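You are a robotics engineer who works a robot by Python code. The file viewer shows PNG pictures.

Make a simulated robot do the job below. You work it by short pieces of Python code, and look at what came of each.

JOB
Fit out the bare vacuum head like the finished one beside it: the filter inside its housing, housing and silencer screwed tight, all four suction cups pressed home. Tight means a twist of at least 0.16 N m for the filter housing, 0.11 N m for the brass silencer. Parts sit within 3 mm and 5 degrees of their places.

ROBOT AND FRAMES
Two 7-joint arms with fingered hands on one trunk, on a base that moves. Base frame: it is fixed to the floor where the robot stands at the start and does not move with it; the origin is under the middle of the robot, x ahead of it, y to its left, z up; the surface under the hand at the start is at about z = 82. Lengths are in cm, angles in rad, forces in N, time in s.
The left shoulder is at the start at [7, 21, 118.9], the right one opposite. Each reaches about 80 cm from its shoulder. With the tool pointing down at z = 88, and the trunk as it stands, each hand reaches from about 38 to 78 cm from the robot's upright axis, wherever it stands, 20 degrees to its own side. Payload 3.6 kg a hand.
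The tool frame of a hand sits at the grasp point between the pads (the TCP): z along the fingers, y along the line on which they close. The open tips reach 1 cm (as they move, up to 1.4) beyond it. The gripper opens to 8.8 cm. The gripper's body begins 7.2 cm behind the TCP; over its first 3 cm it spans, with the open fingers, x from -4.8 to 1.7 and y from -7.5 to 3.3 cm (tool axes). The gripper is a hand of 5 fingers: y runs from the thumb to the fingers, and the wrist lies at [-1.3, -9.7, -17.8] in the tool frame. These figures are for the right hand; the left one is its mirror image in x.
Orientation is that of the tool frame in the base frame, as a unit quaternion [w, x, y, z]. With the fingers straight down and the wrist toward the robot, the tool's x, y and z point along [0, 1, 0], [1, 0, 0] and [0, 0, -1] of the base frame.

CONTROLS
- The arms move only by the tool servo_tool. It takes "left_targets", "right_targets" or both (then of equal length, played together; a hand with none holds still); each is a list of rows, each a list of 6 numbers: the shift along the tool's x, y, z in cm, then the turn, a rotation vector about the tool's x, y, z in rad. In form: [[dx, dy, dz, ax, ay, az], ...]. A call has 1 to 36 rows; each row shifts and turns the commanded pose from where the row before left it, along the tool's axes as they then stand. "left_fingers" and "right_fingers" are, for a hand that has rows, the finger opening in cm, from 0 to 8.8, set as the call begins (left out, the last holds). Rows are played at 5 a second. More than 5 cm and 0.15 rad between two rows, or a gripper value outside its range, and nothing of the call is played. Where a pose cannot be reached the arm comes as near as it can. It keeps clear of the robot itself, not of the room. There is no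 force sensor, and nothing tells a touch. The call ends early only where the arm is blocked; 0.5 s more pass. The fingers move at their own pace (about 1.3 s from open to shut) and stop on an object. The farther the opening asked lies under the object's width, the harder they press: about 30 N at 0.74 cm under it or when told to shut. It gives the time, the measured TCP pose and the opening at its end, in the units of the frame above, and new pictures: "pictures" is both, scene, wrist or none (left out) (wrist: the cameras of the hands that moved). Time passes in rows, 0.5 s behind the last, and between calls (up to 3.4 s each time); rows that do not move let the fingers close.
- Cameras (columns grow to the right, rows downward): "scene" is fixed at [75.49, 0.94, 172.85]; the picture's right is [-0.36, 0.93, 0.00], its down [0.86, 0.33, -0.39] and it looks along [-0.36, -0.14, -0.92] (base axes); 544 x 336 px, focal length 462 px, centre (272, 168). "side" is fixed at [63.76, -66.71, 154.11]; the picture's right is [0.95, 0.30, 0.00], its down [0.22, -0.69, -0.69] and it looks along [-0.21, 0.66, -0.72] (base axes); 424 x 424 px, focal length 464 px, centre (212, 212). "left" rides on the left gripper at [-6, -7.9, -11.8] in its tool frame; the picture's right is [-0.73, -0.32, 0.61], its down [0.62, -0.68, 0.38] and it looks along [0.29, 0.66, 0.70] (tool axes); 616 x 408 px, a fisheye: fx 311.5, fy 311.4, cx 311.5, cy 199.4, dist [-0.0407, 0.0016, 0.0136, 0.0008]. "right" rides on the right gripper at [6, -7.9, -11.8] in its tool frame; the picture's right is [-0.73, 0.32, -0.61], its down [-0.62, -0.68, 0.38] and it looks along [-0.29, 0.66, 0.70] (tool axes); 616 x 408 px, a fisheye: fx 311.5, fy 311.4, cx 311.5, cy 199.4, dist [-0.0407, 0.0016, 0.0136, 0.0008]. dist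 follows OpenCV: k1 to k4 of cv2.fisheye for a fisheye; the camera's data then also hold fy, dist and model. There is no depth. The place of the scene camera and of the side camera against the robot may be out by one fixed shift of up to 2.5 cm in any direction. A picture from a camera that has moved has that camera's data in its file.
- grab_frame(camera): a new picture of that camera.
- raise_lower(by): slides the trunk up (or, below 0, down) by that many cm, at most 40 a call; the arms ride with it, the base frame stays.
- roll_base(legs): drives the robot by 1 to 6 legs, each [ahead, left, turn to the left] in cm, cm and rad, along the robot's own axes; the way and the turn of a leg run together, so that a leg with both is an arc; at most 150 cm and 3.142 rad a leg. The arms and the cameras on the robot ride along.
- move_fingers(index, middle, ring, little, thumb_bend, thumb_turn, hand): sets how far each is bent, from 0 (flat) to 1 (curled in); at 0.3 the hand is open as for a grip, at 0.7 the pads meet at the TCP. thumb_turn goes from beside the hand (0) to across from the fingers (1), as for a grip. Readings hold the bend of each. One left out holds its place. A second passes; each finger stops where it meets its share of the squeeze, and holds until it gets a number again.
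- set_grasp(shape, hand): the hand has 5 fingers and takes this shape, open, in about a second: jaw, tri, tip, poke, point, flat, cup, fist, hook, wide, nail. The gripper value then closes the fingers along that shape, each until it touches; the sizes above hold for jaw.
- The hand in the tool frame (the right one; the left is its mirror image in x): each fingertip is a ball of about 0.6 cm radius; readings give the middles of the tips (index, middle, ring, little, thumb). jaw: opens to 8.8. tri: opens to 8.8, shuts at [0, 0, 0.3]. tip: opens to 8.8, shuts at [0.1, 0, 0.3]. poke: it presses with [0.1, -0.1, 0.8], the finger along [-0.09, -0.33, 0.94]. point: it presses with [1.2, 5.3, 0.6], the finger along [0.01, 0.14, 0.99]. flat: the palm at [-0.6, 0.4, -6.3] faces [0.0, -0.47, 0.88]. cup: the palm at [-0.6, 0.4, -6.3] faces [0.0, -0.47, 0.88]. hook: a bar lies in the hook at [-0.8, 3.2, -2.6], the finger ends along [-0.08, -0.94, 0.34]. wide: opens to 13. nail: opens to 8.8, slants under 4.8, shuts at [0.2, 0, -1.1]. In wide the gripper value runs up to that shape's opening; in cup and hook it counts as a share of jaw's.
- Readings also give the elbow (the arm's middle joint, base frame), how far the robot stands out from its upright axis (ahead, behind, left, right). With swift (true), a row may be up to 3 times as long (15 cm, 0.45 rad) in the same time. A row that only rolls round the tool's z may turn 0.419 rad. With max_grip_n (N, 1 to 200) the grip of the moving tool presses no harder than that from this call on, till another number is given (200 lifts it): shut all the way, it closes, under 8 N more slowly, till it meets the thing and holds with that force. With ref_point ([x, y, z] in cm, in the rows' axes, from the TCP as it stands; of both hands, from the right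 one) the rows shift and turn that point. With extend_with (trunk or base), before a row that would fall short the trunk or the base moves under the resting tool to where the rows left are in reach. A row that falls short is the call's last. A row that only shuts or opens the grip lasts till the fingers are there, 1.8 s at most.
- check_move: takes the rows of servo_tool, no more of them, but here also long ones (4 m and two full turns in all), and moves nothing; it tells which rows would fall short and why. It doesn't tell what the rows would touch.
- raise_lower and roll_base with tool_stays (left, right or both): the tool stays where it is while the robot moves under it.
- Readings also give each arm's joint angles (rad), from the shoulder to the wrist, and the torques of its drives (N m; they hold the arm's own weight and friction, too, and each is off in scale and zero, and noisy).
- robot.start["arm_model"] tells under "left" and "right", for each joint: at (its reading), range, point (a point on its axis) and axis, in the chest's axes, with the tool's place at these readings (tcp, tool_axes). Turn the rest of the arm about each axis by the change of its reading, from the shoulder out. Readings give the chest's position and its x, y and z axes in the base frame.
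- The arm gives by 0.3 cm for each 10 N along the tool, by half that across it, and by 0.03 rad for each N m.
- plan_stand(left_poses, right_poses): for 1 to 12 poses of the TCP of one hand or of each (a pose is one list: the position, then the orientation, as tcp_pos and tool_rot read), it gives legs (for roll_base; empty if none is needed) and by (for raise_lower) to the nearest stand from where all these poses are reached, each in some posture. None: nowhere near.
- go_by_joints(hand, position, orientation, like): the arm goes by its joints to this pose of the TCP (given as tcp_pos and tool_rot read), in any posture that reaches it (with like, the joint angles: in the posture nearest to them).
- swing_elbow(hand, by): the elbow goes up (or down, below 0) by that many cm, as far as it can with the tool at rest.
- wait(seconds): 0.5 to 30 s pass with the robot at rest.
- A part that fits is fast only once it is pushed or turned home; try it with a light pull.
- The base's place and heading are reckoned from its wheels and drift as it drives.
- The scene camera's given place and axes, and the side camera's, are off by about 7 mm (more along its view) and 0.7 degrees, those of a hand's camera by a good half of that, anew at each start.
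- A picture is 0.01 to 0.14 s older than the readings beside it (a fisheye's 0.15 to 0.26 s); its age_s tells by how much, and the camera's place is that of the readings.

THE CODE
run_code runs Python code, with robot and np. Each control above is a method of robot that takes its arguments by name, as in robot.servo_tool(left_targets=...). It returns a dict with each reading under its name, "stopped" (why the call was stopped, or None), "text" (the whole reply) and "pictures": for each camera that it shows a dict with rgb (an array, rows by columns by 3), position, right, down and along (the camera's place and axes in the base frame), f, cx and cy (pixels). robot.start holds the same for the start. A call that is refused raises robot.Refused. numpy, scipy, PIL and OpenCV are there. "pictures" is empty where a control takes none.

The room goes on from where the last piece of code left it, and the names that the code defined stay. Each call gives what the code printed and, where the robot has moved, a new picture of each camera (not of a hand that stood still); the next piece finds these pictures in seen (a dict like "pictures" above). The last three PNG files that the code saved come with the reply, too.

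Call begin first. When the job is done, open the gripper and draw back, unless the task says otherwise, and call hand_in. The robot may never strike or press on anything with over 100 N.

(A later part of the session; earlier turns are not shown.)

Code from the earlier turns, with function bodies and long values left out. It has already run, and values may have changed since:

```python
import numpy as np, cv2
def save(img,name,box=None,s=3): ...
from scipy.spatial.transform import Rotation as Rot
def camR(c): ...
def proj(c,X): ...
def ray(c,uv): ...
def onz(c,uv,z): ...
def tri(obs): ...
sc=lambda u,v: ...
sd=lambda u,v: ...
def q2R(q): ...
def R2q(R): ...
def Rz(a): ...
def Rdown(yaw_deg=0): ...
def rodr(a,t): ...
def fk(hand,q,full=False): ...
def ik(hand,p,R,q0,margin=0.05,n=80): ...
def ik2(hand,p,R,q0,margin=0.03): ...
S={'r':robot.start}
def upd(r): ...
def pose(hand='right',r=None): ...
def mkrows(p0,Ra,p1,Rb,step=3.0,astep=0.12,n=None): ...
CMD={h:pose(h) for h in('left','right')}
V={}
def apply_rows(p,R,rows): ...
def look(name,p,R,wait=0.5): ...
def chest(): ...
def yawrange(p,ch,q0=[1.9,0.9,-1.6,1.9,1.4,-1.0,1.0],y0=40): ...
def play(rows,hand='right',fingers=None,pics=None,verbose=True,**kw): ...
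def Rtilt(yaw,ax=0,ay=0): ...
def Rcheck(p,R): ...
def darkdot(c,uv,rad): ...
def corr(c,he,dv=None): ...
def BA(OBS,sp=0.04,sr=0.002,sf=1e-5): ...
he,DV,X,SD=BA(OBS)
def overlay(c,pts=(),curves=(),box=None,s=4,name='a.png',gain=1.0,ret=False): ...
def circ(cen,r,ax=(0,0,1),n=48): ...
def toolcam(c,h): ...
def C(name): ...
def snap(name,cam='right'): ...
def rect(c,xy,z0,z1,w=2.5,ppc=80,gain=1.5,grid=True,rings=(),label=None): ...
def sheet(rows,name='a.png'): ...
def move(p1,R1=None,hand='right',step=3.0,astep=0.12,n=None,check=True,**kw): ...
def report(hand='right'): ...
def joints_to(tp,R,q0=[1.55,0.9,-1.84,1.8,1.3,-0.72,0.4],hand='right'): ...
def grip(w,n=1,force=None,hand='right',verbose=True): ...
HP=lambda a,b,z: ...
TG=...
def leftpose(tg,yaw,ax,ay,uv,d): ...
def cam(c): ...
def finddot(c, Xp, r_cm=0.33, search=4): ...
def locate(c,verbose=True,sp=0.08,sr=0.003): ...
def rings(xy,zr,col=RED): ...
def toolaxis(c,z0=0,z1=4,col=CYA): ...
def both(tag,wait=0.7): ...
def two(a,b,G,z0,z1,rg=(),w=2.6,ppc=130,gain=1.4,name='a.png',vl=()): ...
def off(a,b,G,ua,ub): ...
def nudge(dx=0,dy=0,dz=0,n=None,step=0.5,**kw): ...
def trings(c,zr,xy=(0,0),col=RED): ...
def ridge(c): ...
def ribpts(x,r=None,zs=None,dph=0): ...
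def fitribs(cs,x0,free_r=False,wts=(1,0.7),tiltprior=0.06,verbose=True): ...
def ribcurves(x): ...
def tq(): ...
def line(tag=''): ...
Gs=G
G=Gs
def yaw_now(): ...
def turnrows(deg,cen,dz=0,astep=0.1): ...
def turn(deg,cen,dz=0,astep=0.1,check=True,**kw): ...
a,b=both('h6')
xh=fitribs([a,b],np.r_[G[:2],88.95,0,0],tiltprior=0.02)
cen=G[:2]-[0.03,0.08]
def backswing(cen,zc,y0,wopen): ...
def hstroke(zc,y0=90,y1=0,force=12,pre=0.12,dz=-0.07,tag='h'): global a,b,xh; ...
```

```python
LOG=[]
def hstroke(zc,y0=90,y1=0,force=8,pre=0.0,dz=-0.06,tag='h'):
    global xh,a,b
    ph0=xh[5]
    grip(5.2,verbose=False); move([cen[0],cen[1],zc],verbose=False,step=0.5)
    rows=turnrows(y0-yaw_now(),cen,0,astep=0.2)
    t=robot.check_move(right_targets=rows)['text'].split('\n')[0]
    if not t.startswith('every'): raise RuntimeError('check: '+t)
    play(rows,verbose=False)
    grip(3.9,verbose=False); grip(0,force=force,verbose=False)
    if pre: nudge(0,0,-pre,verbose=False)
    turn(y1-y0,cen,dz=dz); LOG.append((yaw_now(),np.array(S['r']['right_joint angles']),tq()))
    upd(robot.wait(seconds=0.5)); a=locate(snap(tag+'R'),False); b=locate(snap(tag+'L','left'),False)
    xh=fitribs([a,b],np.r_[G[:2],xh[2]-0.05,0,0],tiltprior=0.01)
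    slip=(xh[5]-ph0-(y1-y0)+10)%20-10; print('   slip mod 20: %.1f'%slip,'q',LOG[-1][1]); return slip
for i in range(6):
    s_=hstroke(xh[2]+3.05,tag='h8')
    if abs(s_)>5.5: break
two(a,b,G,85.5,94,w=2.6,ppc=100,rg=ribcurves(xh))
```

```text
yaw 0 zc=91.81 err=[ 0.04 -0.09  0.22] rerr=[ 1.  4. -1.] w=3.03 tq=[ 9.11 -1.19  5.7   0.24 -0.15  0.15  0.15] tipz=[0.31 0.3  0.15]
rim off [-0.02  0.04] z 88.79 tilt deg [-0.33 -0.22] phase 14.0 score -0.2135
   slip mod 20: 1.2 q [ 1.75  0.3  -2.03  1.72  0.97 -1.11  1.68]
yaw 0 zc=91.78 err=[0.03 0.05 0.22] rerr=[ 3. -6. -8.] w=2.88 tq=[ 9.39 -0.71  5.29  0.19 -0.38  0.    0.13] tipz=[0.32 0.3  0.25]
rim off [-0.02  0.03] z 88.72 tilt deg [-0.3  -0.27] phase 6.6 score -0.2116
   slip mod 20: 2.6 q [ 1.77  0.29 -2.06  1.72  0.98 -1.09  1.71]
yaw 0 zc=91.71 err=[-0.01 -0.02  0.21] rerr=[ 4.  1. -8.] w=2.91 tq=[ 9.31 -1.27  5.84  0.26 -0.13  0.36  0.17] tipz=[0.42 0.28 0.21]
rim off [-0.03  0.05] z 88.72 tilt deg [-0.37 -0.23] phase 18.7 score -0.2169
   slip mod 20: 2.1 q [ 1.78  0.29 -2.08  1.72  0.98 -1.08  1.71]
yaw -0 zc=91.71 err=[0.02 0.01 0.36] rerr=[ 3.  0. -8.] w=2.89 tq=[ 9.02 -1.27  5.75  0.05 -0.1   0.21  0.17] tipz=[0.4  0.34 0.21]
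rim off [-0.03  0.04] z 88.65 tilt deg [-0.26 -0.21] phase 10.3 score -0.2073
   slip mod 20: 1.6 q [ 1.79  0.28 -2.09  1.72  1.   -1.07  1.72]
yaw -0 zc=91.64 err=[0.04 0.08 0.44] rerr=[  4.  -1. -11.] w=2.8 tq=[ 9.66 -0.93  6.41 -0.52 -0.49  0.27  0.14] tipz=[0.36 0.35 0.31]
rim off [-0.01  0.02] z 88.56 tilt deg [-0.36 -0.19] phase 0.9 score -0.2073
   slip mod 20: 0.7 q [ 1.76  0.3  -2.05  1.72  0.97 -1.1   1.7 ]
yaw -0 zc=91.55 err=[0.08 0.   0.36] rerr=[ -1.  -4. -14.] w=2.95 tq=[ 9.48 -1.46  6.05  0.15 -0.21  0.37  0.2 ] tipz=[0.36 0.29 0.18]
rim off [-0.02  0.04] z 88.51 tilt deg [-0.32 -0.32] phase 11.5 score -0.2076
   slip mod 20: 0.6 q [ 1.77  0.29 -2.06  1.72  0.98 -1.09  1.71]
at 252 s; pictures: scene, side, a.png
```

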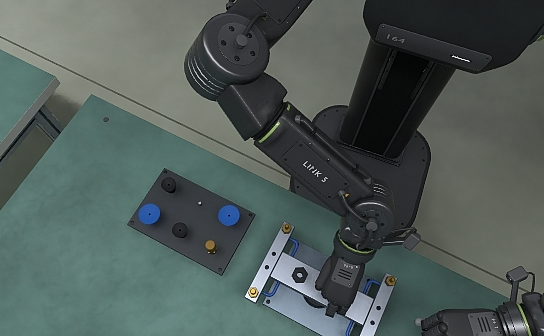

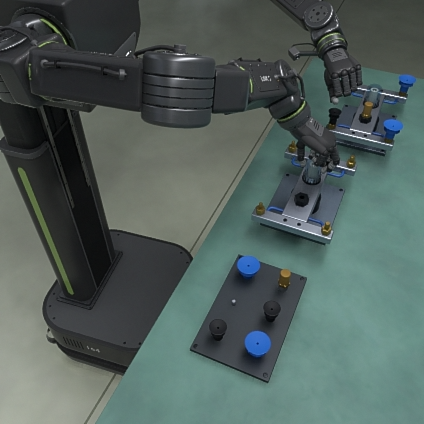

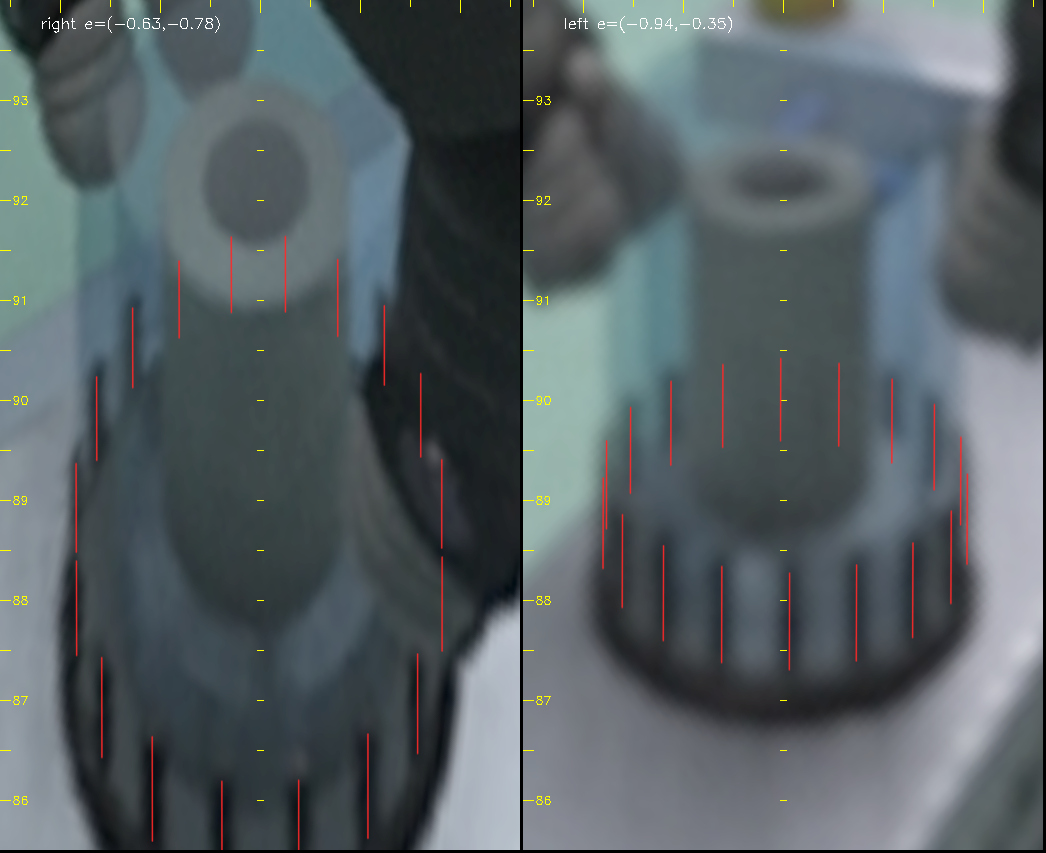

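```python
def resync(k=0.7):
    p,R=pose(); pc,Rc=CMD['right']
    CMD['right']=(pc+k*(p-pc),Rot.from_rotvec(k*Rot.from_matrix(R@Rc.T).as_rotvec()).as_matrix()@Rc)
cen=G[:2].copy()
def regrip(cen,zc,y0,wopen,wpre,force):
    grip(wopen,verbose=False); line('open'); resync()
    move([cen[0],cen[1],zc],Rdown(yaw_now()),verbose=False,step=0.5)
    if abs(y0-yaw_now())>0.5:
        rows=turnrows(y0-yaw_now(),cen,0,astep=0.2)
        t=robot.check_move(right_targets=rows)['text'].split('\n')[0]
        if not t.startswith('every'): raise RuntimeError('check: '+t)
        play(rows,verbose=False)
    grip(wpre,verbose=False); line('pre '); grip(0,force=force,verbose=False)
def hstroke(zc,y0=90,y1=0,force=8,dz=-0.05,tag='h'):
    global xh,a,b
    ph0=xh[5]
    regrip(cen,zc,y0,5.2,3.9,force)
    turn(y1-y0,cen,dz=dz); LOG.append((yaw_now(),np.array(S['r']['right_joint angles']),tq()))
    upd(robot.wait(seconds=0.5)); a=locate(snap(tag+'R'),False); b=locate(snap(tag+'L','left'),False)
    xh=fitribs([a,b],np.r_[G[:2],xh[2]-0.05,0,0],tiltprior=0.01)
    slip=(xh[5]-ph0-(y1-y0)+10)%20-10; print('   slip mod 20: %.1f'%slip,'q',LOG[-1][1],'tcp',a['tp']); return slip
for i in range(5):
    s_=hstroke(xh[2]+3.15,tag='h9')
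    if abs(s_)>4.5: break
two(a,b,G,85.5,94,w=2.6,ppc=100,rg=ribcurves(xh))
```

```text
open zc=91.55 err=[0.08 0.13 0.55] rerr=[  1.  -1. -11.] w=5.23 tq=[ 9.37 -0.01  4.95 -0.08 -0.39  0.01  0.07] tipz=[0.42 0.29 0.29]
pre  zc=91.66 err=[-0.08  0.03  0.18] rerr=[ 4.  4. -4.] w=3.85 tq=[10.43 -0.86  5.44  0.38  0.23  0.26  0.13] tipz=[0.26 0.33 0.19]
yaw 0 zc=91.61 err=[-0.01 -0.13  0.1 ] rerr=[ 0. -0. -3.] w=2.96 tq=[ 9.22 -1.12  5.77  0.01 -0.14  0.18  0.15] tipz=[0.41 0.31 0.21]
rim off [-0.02  0.03] z 88.44 tilt deg [-0.26 -0.32] phase 2.3 score -0.2098
   slip mod 20: 0.8 q [ 1.79  0.28 -2.08  1.72  0.99 -1.07  1.71] tcp [62.41  7.32 91.66]
open zc=91.61 err=[-0.11  0.06  0.12] rerr=[-1.  1. -3.] w=5.23 tq=[ 9.26  0.    4.9  -0.27 -0.39 -0.01  0.07] tipz=[0.38 0.43 0.22]
pre  zc=91.59 err=[ 0.06 -0.2  -0.16] rerr=[ 2.  0. -4.] w=3.91 tq=[10.26 -0.46  5.48  0.43  0.22  0.23  0.11] tipz=[0.26 0.23 0.21]
yaw 0 zc=91.54 err=[ 0.1  -0.19 -0.14] rerr=[-0.  3. -1.] w=2.98 tq=[ 9.37 -0.08  5.25 -0.89 -0.53 -0.06  0.11] tipz=[0.28 0.39 0.34]
rim off [-0.    0.02] z 88.34 tilt deg [-0.23 -0.31] phase 13.3 score -0.1940
   slip mod 20: 1.0 q [ 1.75  0.3  -2.05  1.72  0.96 -1.09  1.68] tcp [62.45  7.29 91.53]
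open zc=91.54 err=[ 0.06 -0.18 -0.06] rerr=[-0.  3. -3.] w=5.28 tq=[ 9.47 -0.24  5.08 -0.15 -0.38  0.02  0.13] tipz=[0.34 0.31 0.19]
pre  zc=91.49 err=[-0.09 -0.04  0.22] rerr=[ 0. -4. -2.] w=3.83 tq=[10.33 -0.3   5.62  0.52  0.23  0.21  0.08] tipz=[0.49 0.29 0.31]
yaw -0 zc=91.44 err=[0.09 0.02 0.2 ] rerr=[ 4. -4. -3.] w=3.02 tq=[ 8.65 -0.62  4.87 -0.31 -0.04 -0.08  0.29] tipz=[0.26 0.38 0.21]
rim off [-0.    0.02] z 88.35 tilt deg [-0.22 -0.34] phase 0.3 score -0.2020
   slip mod 20: -3.0 q [ 1.77  0.28 -2.07  1.72  0.98 -1.08  1.71] tcp [62.44  7.49 91.58]
open zc=91.44 err=[0.04 0.04 0.18] rerr=[ 3.  0. -6.] w=5.19 tq=[ 9.52 -0.16  5.26 -0.24 -0.38  0.03  0.08] tipz=[0.3  0.3  0.19]
pre  zc=91.50 err=[-0.02 -0.06  0.01] rerr=[ 6.  0. -2.] w=3.95 tq=[10.23 -0.35  5.44  0.36  0.22  0.27  0.07] tipz=[0.43 0.31 0.18]
yaw -0 zc=91.45 err=[-0.06  0.21  0.15] rerr=[4. 1. 8.] w=2.93 tq=[ 8.98  0.03  4.41 -0.1   0.   -0.45  0.22] tipz=[0.28 0.46 0.2 ]
rim off [-0.02  0.02] z 88.34 tilt deg [-0.1  -0.09] phase 16.2 score -0.1956
   slip mod 20: 5.9 q [ 1.74  0.3  -2.03  1.72  0.96 -1.1   1.68] tcp [62.37  7.6  91.54]
at 298 s; pictures: scene, right, side, a.png
```

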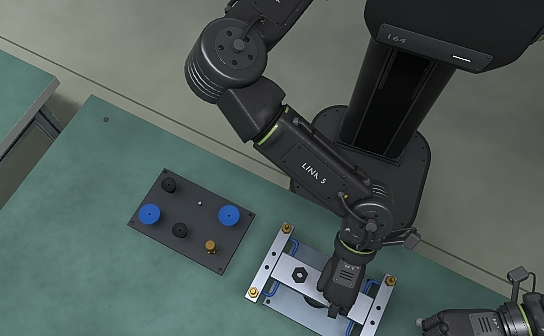

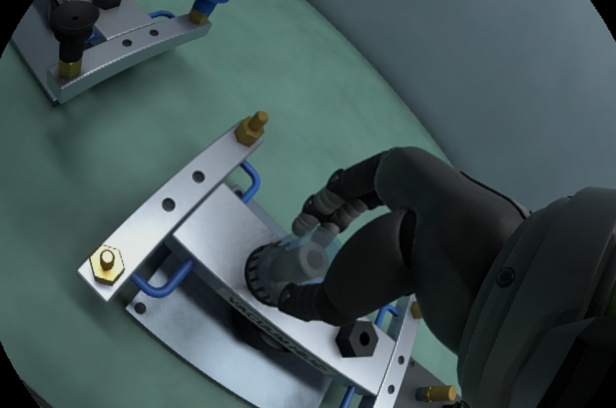

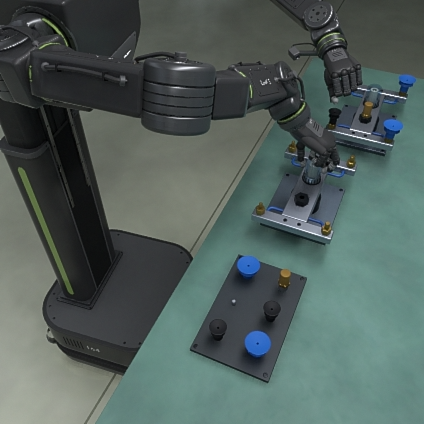

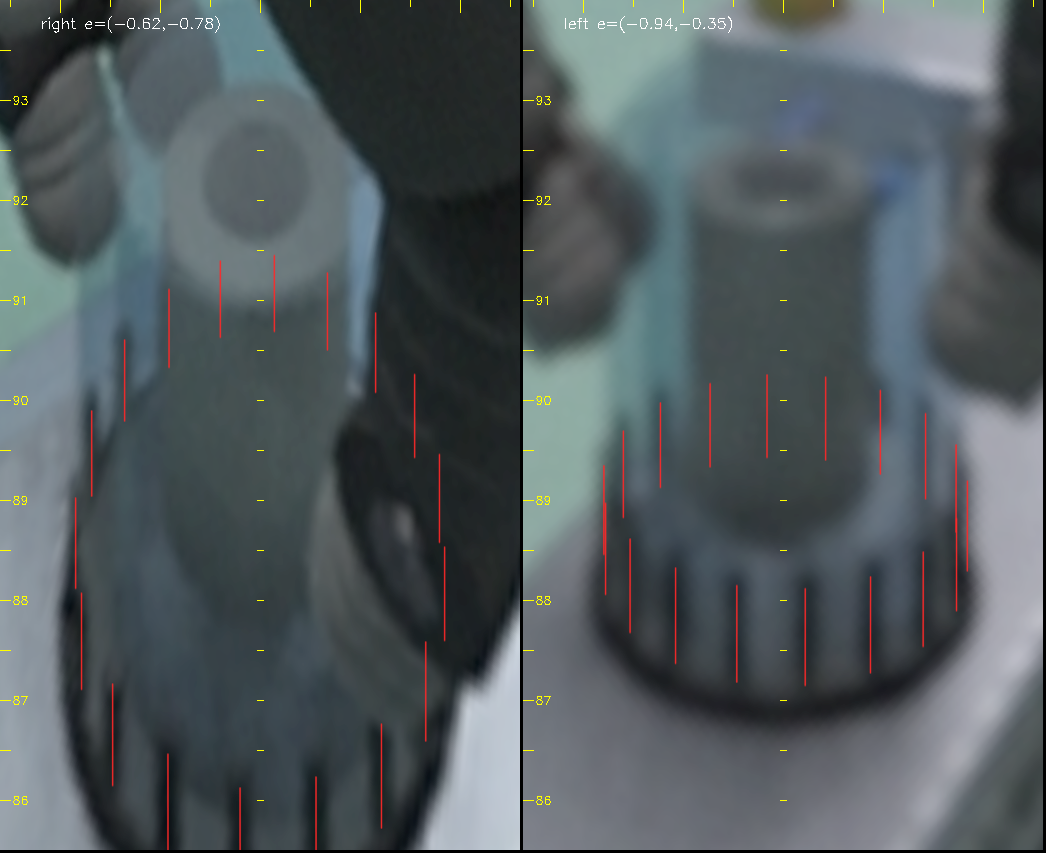

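```python
def tqavg(n=6):
    L=[]
    for i in range(n): upd(robot.wait(seconds=0.5)); L.append(tq())
    return np.array(L)
A=tqavg(6); print(A); qA=np.array(S['r']['right_joint angles'])
grip(5.2,verbose=False); line('open'); resync()
move([cen[0],cen[1],91.5],Rdown(0),verbose=False)
play(turnrows(30,cen,0,astep=0.2),verbose=False); turn(-30,cen,dz=-0.02)
B=tqavg(6); print(B); print(qA,np.array(S['r']['right_joint angles']))
def wrench(dt,q,sig=np.array([.5,.5,.4,.35,.12,.12,.03])):
    pp,RR,ax,ps=fk('right',q,True); J=np.vstack([np.cross(ax,pp-ps).T/100,ax.T])
    Aw=np.vstack([J.T/sig[:,None],np.diag(1/np.array([15,15,15,.15,.15,2]))]); w=np.linalg.lstsq(Aw,np.r_[dt/sig,np.zeros(6)],rcond=None)[0]
    return w,np.sqrt(np.diag(np.linalg.inv(Aw.T@Aw)))
print(A.mean(0)-B.mean(0)); print(wrench(A.mean(0)-B.mean(0),qA))
```

```text
[[ 8.76  0.98  3.68 -0.31 -0.03 -0.64  0.14]
 [ 9.05  1.04  3.69 -0.34 -0.04 -0.69  0.12]
 [ 8.94  1.1   3.58 -0.3  -0.03 -0.67  0.1 ]
 [ 8.92  0.9   3.61 -0.41  0.   -0.72  0.11]
 [ 8.91  1.25  3.59 -0.49  0.   -0.66  0.09]
 [ 8.95  1.31  3.5  -0.39  0.   -0.68  0.08]]
open zc=91.45 err=[-0.03  0.02  0.03] rerr=[ 3.  3. -0.] w=5.29 tq=[ 9.67 -0.17  5.3  -0.33 -0.38  0.01  0.09] tipz=[0.37 0.48 0.32]
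yaw -0 zc=91.48 err=[ 0.09 -0.07  0.12] rerr=[-4. -7. -3.] w=5.29 tq=[ 9.19  0.19  4.88  0.15 -0.41 -0.02  0.09] tipz=[0.37 0.48 0.32]
[[ 9.69 -0.08  5.3  -0.01 -0.39  0.    0.11]
 [ 9.41 -0.16  4.94 -0.04 -0.4   0.01  0.06]
 [ 9.35 -0.16  5.21 -0.18 -0.39  0.    0.05]
 [ 9.46 -0.13  5.17  0.01 -0.37  0.    0.08]
 [ 9.42 -0.22  5.03 -0.22 -0.44 -0.02  0.07]
 [ 9.22 -0.22  5.08  0.02 -0.37 -0.02  0.08]]
[ 1.74  0.3  -2.03  1.72  0.96 -1.1   1.68] [ 1.76  0.3  -2.04  1.73  0.97 -1.11  1.69]
[-0.5   1.26 -1.51 -0.3   0.38 -0.67  0.03]
(array([-0.94, -3.16, -0.93,  0.01,  0.03, -0.17]), array([1.01, 0.84, 1.06, 0.13, 0.13, 0.09]))
at 309 s; pictures: scene, right, side
```

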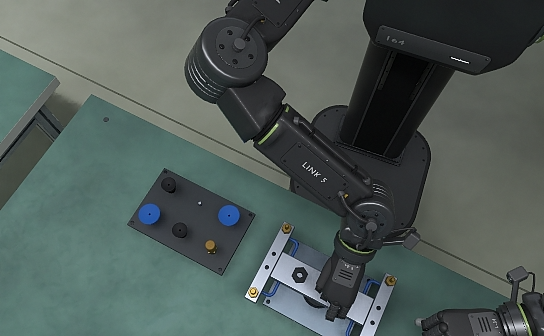

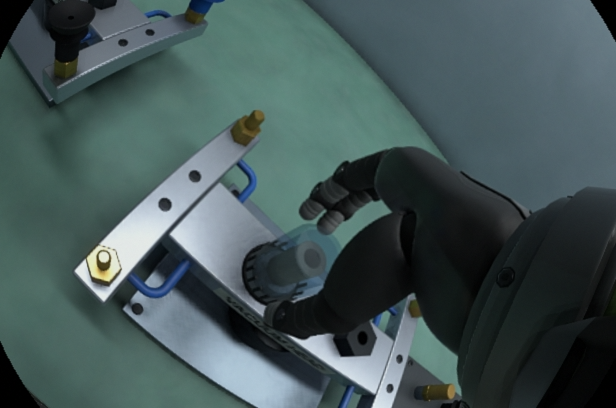

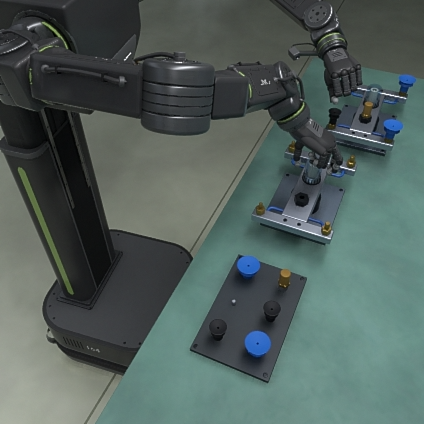

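```python
def swing(y0,cen):
    if abs(y0-yaw_now())>0.5: play(turnrows(y0-yaw_now(),cen,0,astep=0.2),verbose=False)
def baseline(cen,y0,y1,st=5):
    swing(y0+8,cen); out={}
    play(turnrows(-8,cen),verbose=False); out[y0]=(tq()+tqavg(1)[0])/2
    for y in range(y0-st,y1-1,-st):
        play(turnrows(-st,cen),verbose=False); out[y]=(tq()+tqavg(1)[0])/2
    return out
BL=baseline(cen,50,5)
for y in BL: print(y,BL[y])
ys=np.array(sorted(BL)); TT=np.array([BL[y] for y in ys]); PF=np.polyfit(ys,TT,2)
base=lambda y:PF[0]*y*y+PF[1]*y+PF[2]
def phase(tag='hp'):
    global xh,a,b
    a=locate(snap(tag+'R'),False); b=locate(snap(tag+'L','left'),False)
    xh=fitribs([a,b],np.r_[G[:2],88.33,0,0],tiltprior=0.005,verbose=False); return xh[5]
regrip(cen,91.5,50,5.2,3.9,16); upd(robot.wait(seconds=0.5)); print('phase',phase())
for y in range(45,4,-5):
    play(turnrows(-5,cen),verbose=False); t1=tq(); t2=tqavg(1)[0]; q=np.array(S['r']['right_joint angles'])
    w1,_=wrench(t1-base(y),q); w2,_=wrench(t2-base(y),q)
    print(y,'Tz %.2f %.2f'%(w1[5],w2[5]),'F',w2[:3],'t7',t1[6],t2[6],'phase %.1f z %.2f'%(phase(),xh[2]))
    if -(w1[5]+w2[5])/2>0.35: break
```

```text
50 [ 9.51 -0.15  5.43 -0.59 -0.12  0.32  0.11]
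45 [ 9.77 -0.38  4.98 -0.51 -0.18  0.29  0.09]
40 [ 9.43 -0.62  5.21 -0.39 -0.19  0.23  0.08]
35 [ 9.61 -0.4   5.21 -0.41 -0.21  0.17  0.08]
30 [ 9.62 -0.69  5.22 -0.37 -0.23  0.17  0.11]
25 [ 9.31 -0.06  5.4  -0.34 -0.32  0.15  0.07]
20 [ 9.66 -0.38  5.13 -0.44 -0.28  0.09  0.05]
15 [ 9.13 -0.62  5.27 -0.36 -0.36  0.07  0.08]
10 [ 9.73 -0.36  5.13 -0.34 -0.38  0.1   0.07]
5 [ 9.29 -0.36  5.13 -0.11 -0.39  0.    0.07]
open zc=91.48 err=[0.03 0.02 0.16] rerr=[-7. -7. -1.] w=5.29 tq=[ 9.75 -0.08  5.39 -0.17 -0.36  0.01  0.08] tipz=[0.37 0.48 0.32]
pre  zc=91.50 err=[-0.09 -0.04  0.03] rerr=[1. 2. 0.] w=3.79 tq=[ 9.66 -0.57  5.3  -0.44 -0.09  0.34  0.08] tipz=[0.26 0.28 0.29]
phase 16.64278426527805
45 Tz -0.22 -0.02 F [ 1.35 -0.37  2.8 ] t7 0.21 0.12 phase 16.6 z 88.35
40 Tz -0.23 -0.15 F [ 1.83 -0.25  1.37] t7 0.23 0.19 phase 16.5 z 88.26
35 Tz -0.32 -0.26 F [ 1.44 -0.42  1.28] t7 0.3 0.26 phase 16.7 z 88.37
30 Tz -0.42 -0.36 F [ 1.79 -1.53  2.46] t7 0.34 0.32 phase 16.9 z 88.35
at 334 s; pictures: scene, right, side
```

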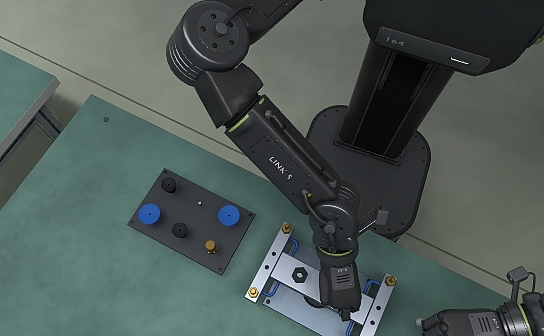

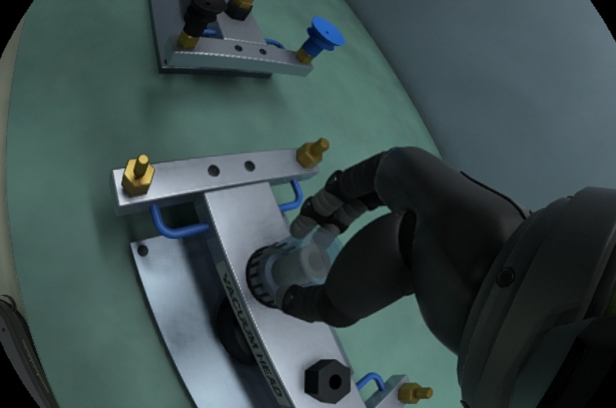

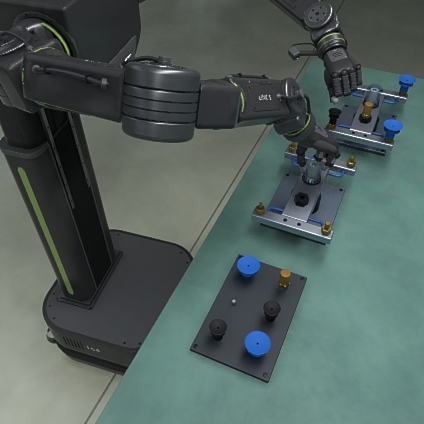

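```python
grip(5.4,verbose=False); resync()
move([G[0],G[1],100.8],Rdown(40),step=1.5)
fs=np.r_[X['ffilter'][:2],0]
pF=C('F1')['tp']+np.r_[G[:2],0]-fs
move(pF,Rdown(40)); upd(robot.wait(seconds=0.7))
c=locate(snap('cmpH'))
sheet([[rect(C('F1'),fs,86,95,w=2.6,ppc=110,gain=1.6,label='sample'),rect(c,G,86,95,w=2.6,ppc=110,gain=1.6,label='mine')]])
```

```text
t=338.4 p=[ 62.27   7.12 100.83] err=[-0.15 -0.27  0.03] rerr=[-1.  3.  2.] w=5.29 q=[ 1.96  0.46 -2.04  1.73  1.47 -0.69  0.68]
t=340.6 p=[ 48.37 -11.25 100.77] err=[-0.04 -0.36 -0.09] rerr=[1. 2. 2.] w=5.29 q=[ 2.13  1.28 -2.18  2.37  1.36 -0.82  0.46]
right marks ['hA', 'hB', 'hC', 'bNL', 'bNR'] maxres 0.14 d [-0.08 -0.11 -0.03] [ 0.2  1.3 -1.8]
at 341 s; pictures: scene, right, side, a.png
```

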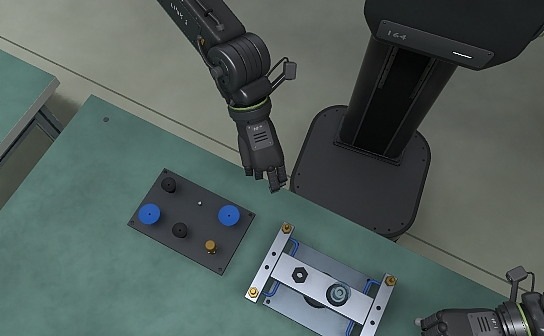

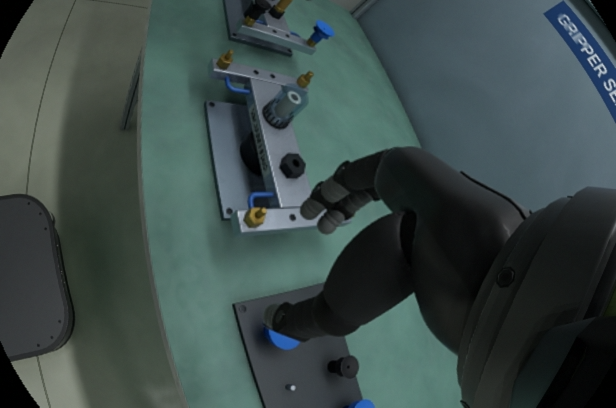

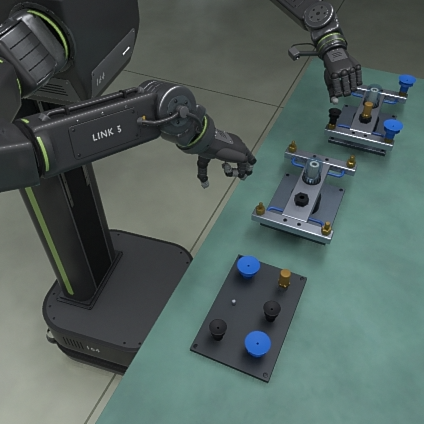

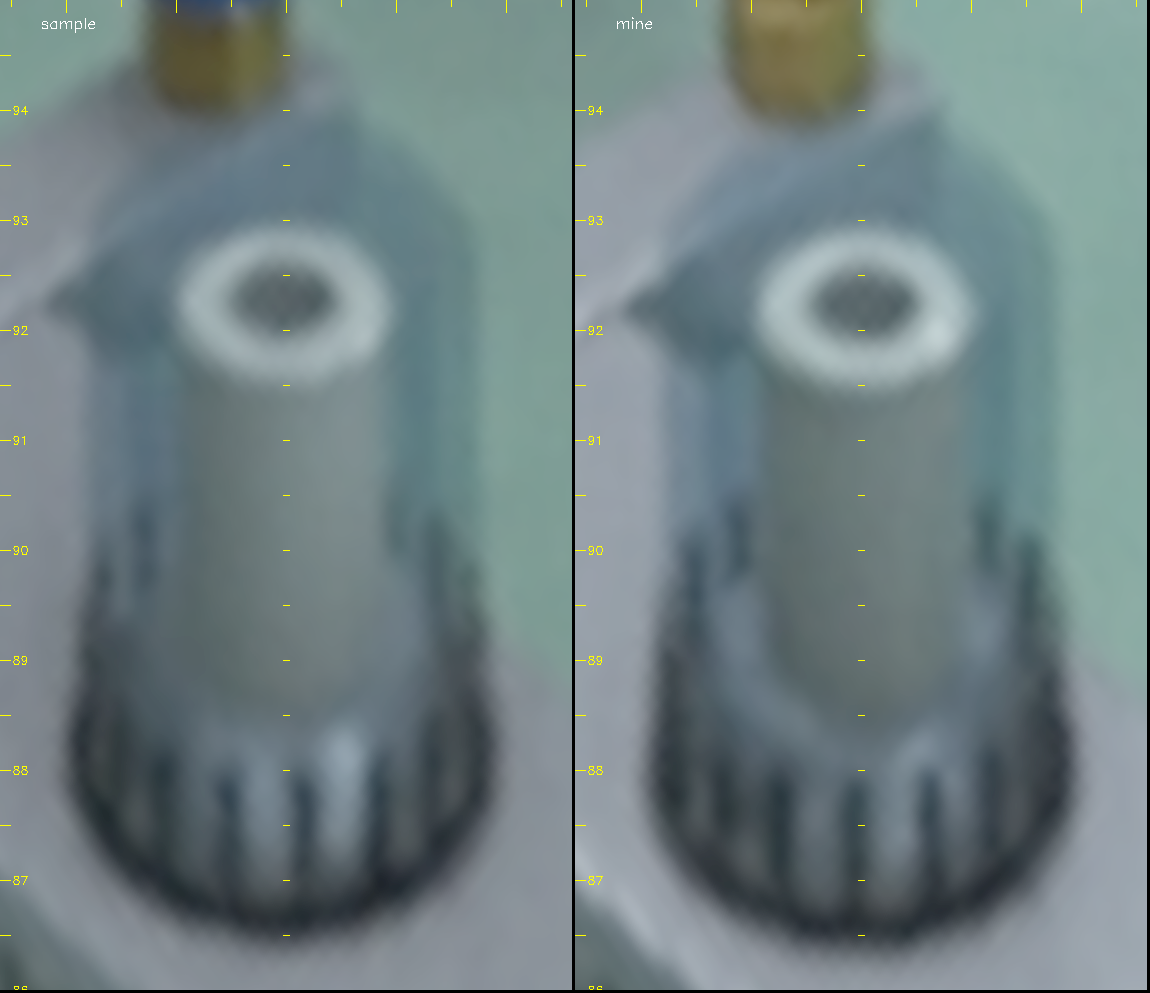

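```python
move(CMD['left'][0]+[-1,-6,0],hand='left')
resync()
Sx=X['sil']
move([Sx[0],Sx[1],95],Rdown(30),fingers=3.8)
move([Sx[0],Sx[1],88.8],step=1.5)
upd(robot.wait(seconds=0.7)); report()
c=cam(snap('s0')); print(c['tp'])
overlay(c,curves=rings(Sx,[(87.25,.9),(84.6,.9)])+toolaxis(c),box=(200,170,380,340),s=5,gain=1.3)
```

```text
t=342.4 p=[64.64 14.3  98.44] err=[-0.27  0.02  0.06] rerr=[-7.  1.  0.] w=0.0 q=[ 1.46  0.85 -1.72  1.74  2.16 -0.21 -1.02]
t=345.1 p=[ 62.05 -17.69  95.27] err=[0.06 0.08 0.27] rerr=[-3. -1. -0.] w=3.86 q=[ 1.89  1.07 -2.16  1.8   1.48 -0.6   0.26]
t=346.6 p=[ 61.88 -17.7   88.84] err=[-0.11  0.07  0.04] rerr=[-3. -1. -0.] w=3.86 q=[ 1.73  1.03 -2.16  1.75  1.35 -0.48  0.33]
t=347.3 p=[ 61.88 -17.69  88.83] err=[-0.11  0.08  0.03] rerr=[-3. -1. -0.] w=3.86 q=[ 1.73  1.03 -2.16  1.75  1.35 -0.48  0.33]
[ 61.98 -17.65  88.94]
at 347 s; pictures: scene, right, left, side, a.png
```

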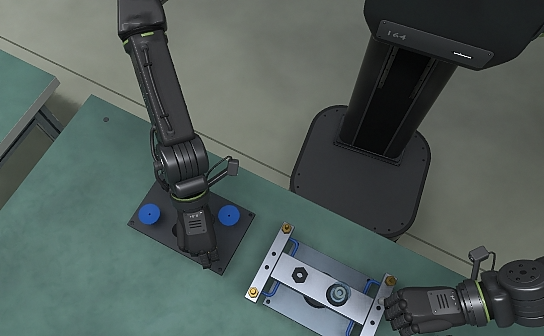

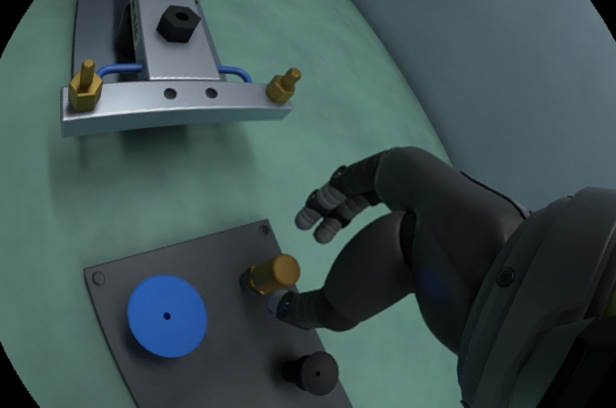

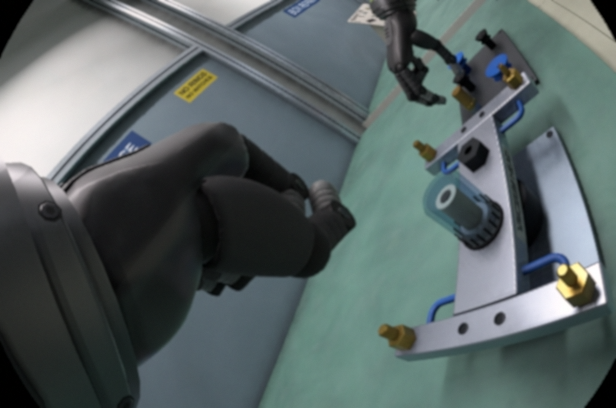

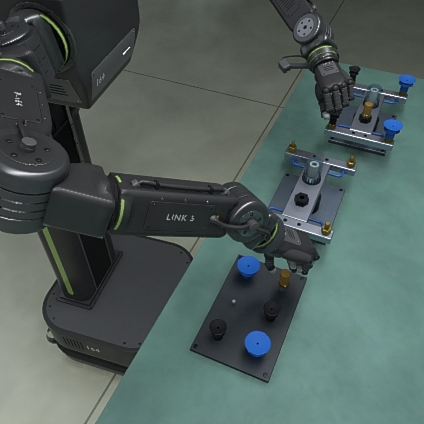

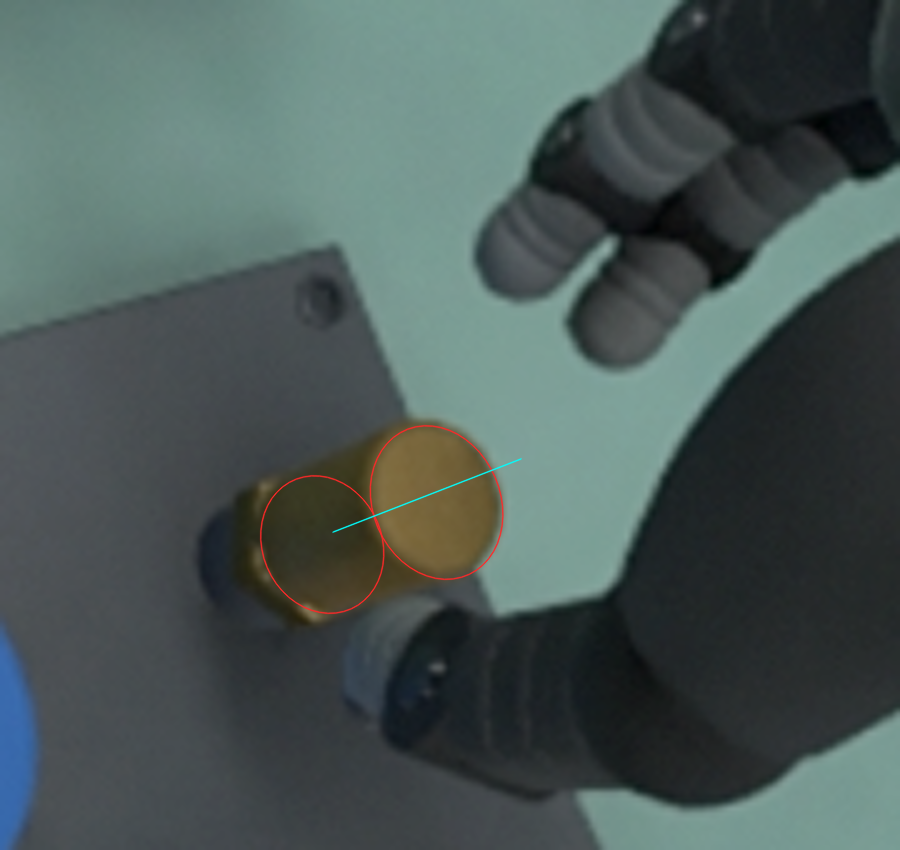

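```python
move([Sx[0]+0.03,Sx[1]-0.07,86.3],step=0.8)
grip(2.5); grip(0,force=10); upd(robot.wait(seconds=0.6)); report()
c0=cam(snap('s1')); print(c0['tp'])
nudge(0,0,2.5,step=0.4); upd(robot.wait(seconds=0.6)); print(S['r']['right_fingertips'])
c1=cam(snap('s2'))
sheet([[overlay(cc,curves=trings(cc,[(-0.95,.9),(1.7,.9)]),box=(240,200,350,310),s=6,gain=1.4,ret=True) for cc in(c0,c1)]],'b.png')
nudge(0,0,8,step=2)
G=TG['port']
move([G[0],G[1],96.5],Rdown(40))
move([G[0],G[1],93.8],step=1)
a,b=both('s3')
two(a,b,G,87,96.5,w=2.6,ppc=110,gain=1.8,rg=[(89.4,.45),(94.75,.9)])
```

```text
t=348.5 p=[ 62.09 -17.67  86.27] err=[ 0.07  0.17 -0.03] rerr=[-3. -1. -0.] w=3.86 q=[ 1.67  1.01 -2.16  1.71  1.31 -0.43  0.36]
w 2.5 -> 2.4 bend [0.59, 0.59, 0.95, 0.96, 0.59, 1.0] tips [[0.71, 1.86, 0.26], [-0.68, 1.77, 0.39], [-2.12, -0.6, -4.64], [-3.07, -0.64, -5.22], [-0.02, -1.9, 0.27]]
w 0 -> 1.15 bend [0.65, 0.65, 0.98, 0.99, 0.64, 1.0] tips [[0.81, 1.14, 0.31], [-0.7, 1.09, 0.23], [-2.07, -0.53, -5.02], [-2.98, -0.75, -5.54], [0.01, -1.25, 0.36]]
t=351.9 p=[ 62.06 -17.67  86.27] err=[ 0.04  0.17 -0.03] rerr=[-3. -1. -0.] w=1.1 q=[ 1.67  1.01 -2.15  1.71  1.3  -0.44  0.36]
[ 62.08 -17.8   86.47]
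t=353.7 p=[ 61.94 -17.67  88.75] err=[-0.08  0.17 -0.05] rerr=[-3. -1. -0.] w=1.11 q=[ 1.72  1.04 -2.14  1.75  1.35 -0.49  0.33]
[[0.69, 1.12, 0.21], [-0.76, 1.14, 0.3], [-2.15, -0.47, -5.52], [-3.1, -0.48, -5.96], [-0.05, -1.31, 0.27]]
t=355.8 p=[ 62.03 -17.63  97.09] err=[0.01 0.21 0.29] rerr=[-3. -1. -0.] w=1.14 q=[ 1.89  1.09 -2.08  1.82  1.5  -0.68  0.24]
t=358.0 p=[61.61  0.14 96.68] err=[0.06 0.2  0.18] rerr=[-3. -1. -1.] w=1.0 q=[ 1.81  0.68 -2.02  1.82  1.31 -0.67  0.61]
t=359.1 p=[61.66  0.21 93.92] err=[0.11 0.27 0.12] rerr=[-3. -1. -1.] w=0.99 q=[ 1.75  0.67 -2.03  1.81  1.23 -0.64  0.65]
right marks ['hA', 'hB', 'hC', 'hD', 'bNL', 'bNR'] maxres 0.09 d [-0.04  0.04 -0.06] [0.7 0.1 0.3]
left marks ['hA', 'hB', 'hC', 'hD', 'bNR'] maxres 0.25 d [ 0.03 -0.05  0.11] [-1.1  1.3 -0.4]
tcp by marks [61.68  0.1  93.93] cmd [61.55 -0.06 93.8 ] tilt [    3.    -3. -1000.]
at 360 s; pictures: scene, right, side, b.png, a.png
```

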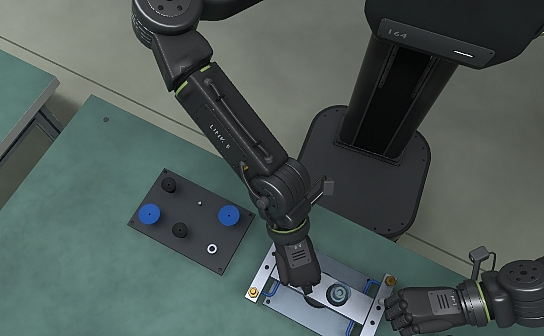

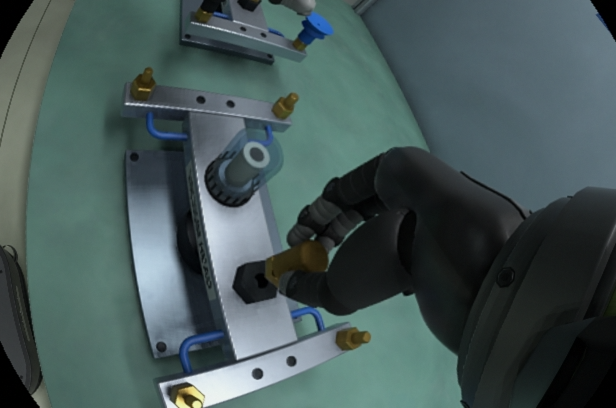

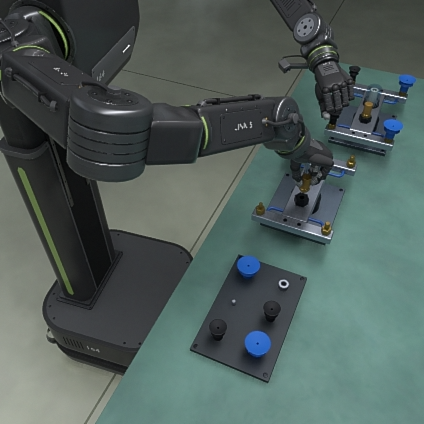

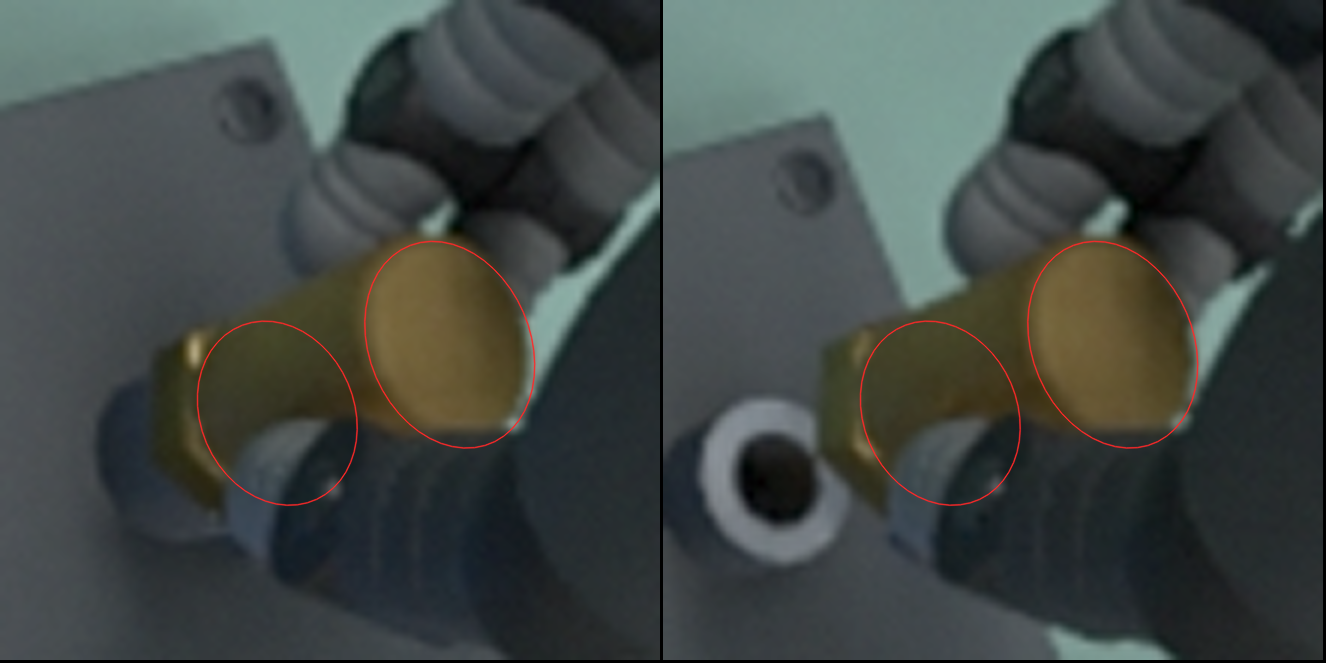

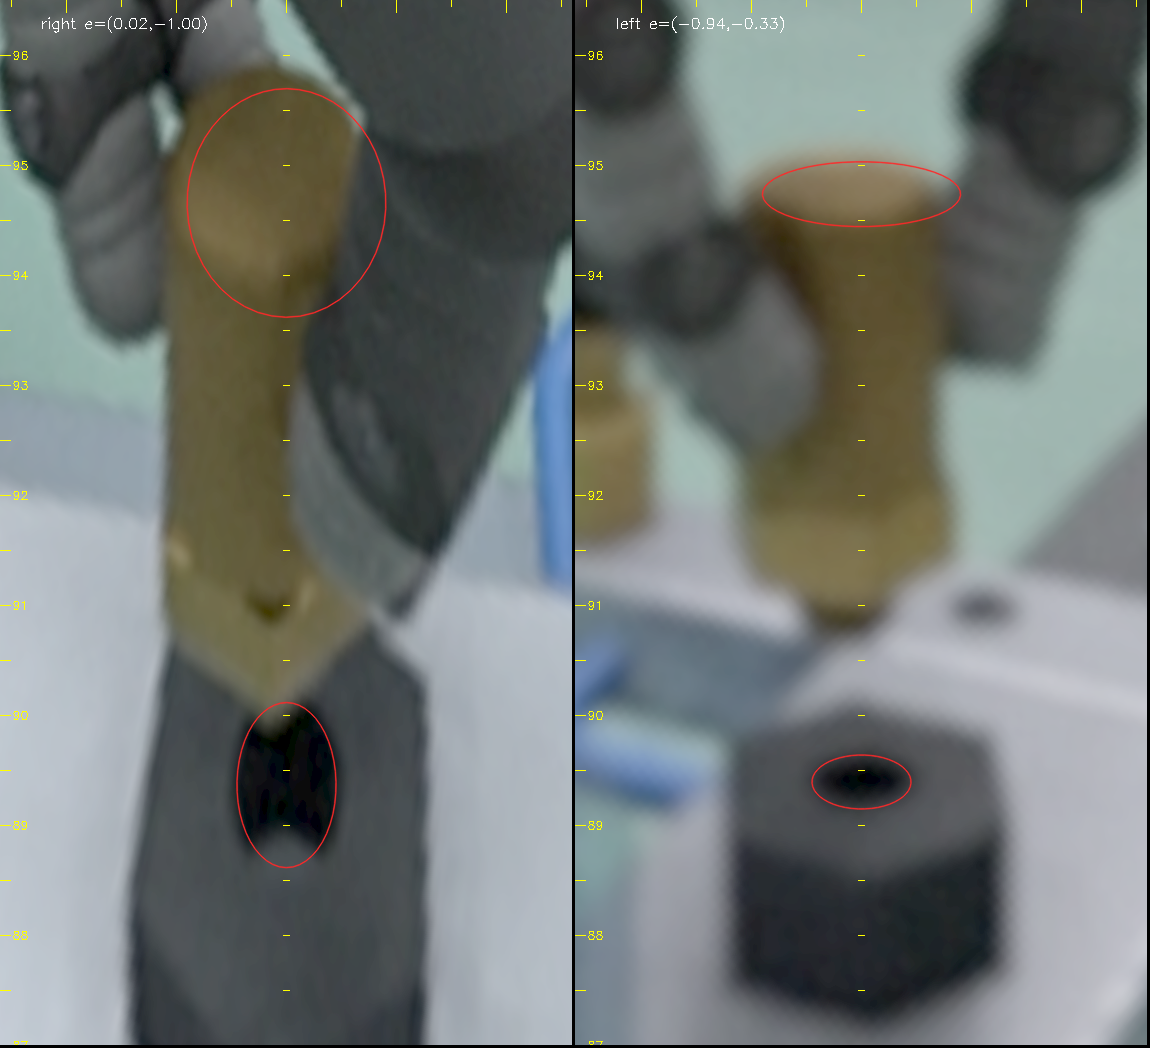

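```python
o=off(a,b,G,-0.18,-0.135); print(o)
nudge(-o[0],-o[1],0,verbose=False); nudge(0,0,-1.2,step=0.3)
a,b=both('s4')
two(a,b,G,87.5,95,w=2.2,ppc=140,gain=1.9,rg=[(89.4,.45),(93.65,.9)],vl=(-.9,.9,-.4,.4)); line()
```

```text
[0.08 0.18]
t=361.9 p=[61.65  0.11 92.76] err=[0.18 0.35 0.16] rerr=[-3. -1. -3.] w=0.99 q=[ 1.75  0.67 -2.06  1.8   1.21 -0.61  0.67]
right marks ['hA', 'hB', 'hC', 'hD', 'bNL', 'bNR'] maxres 0.15 d [-0.06  0.02  0.02] [1.6 0.5 0.6]
left marks ['hA', 'hB', 'hC', 'bNR'] maxres 0.23 d [ 0.03 -0.04  0.12] [-1.6  1.  -0.2]
tcp by marks [61.61 -0.03 92.78] cmd [61.47 -0.24 92.6 ] tilt [    2.    -2. -1000.]
 zc=92.60 err=[0.18 0.36 0.16] rerr=[-4. -3. -1.] w=0.94 tq=[ 9.09 -0.72  5.78  0.18 -0.16  0.34  0.07] tipz=[0.21 0.31 0.21]
at 363 s; pictures: scene, right, side, a.png
```

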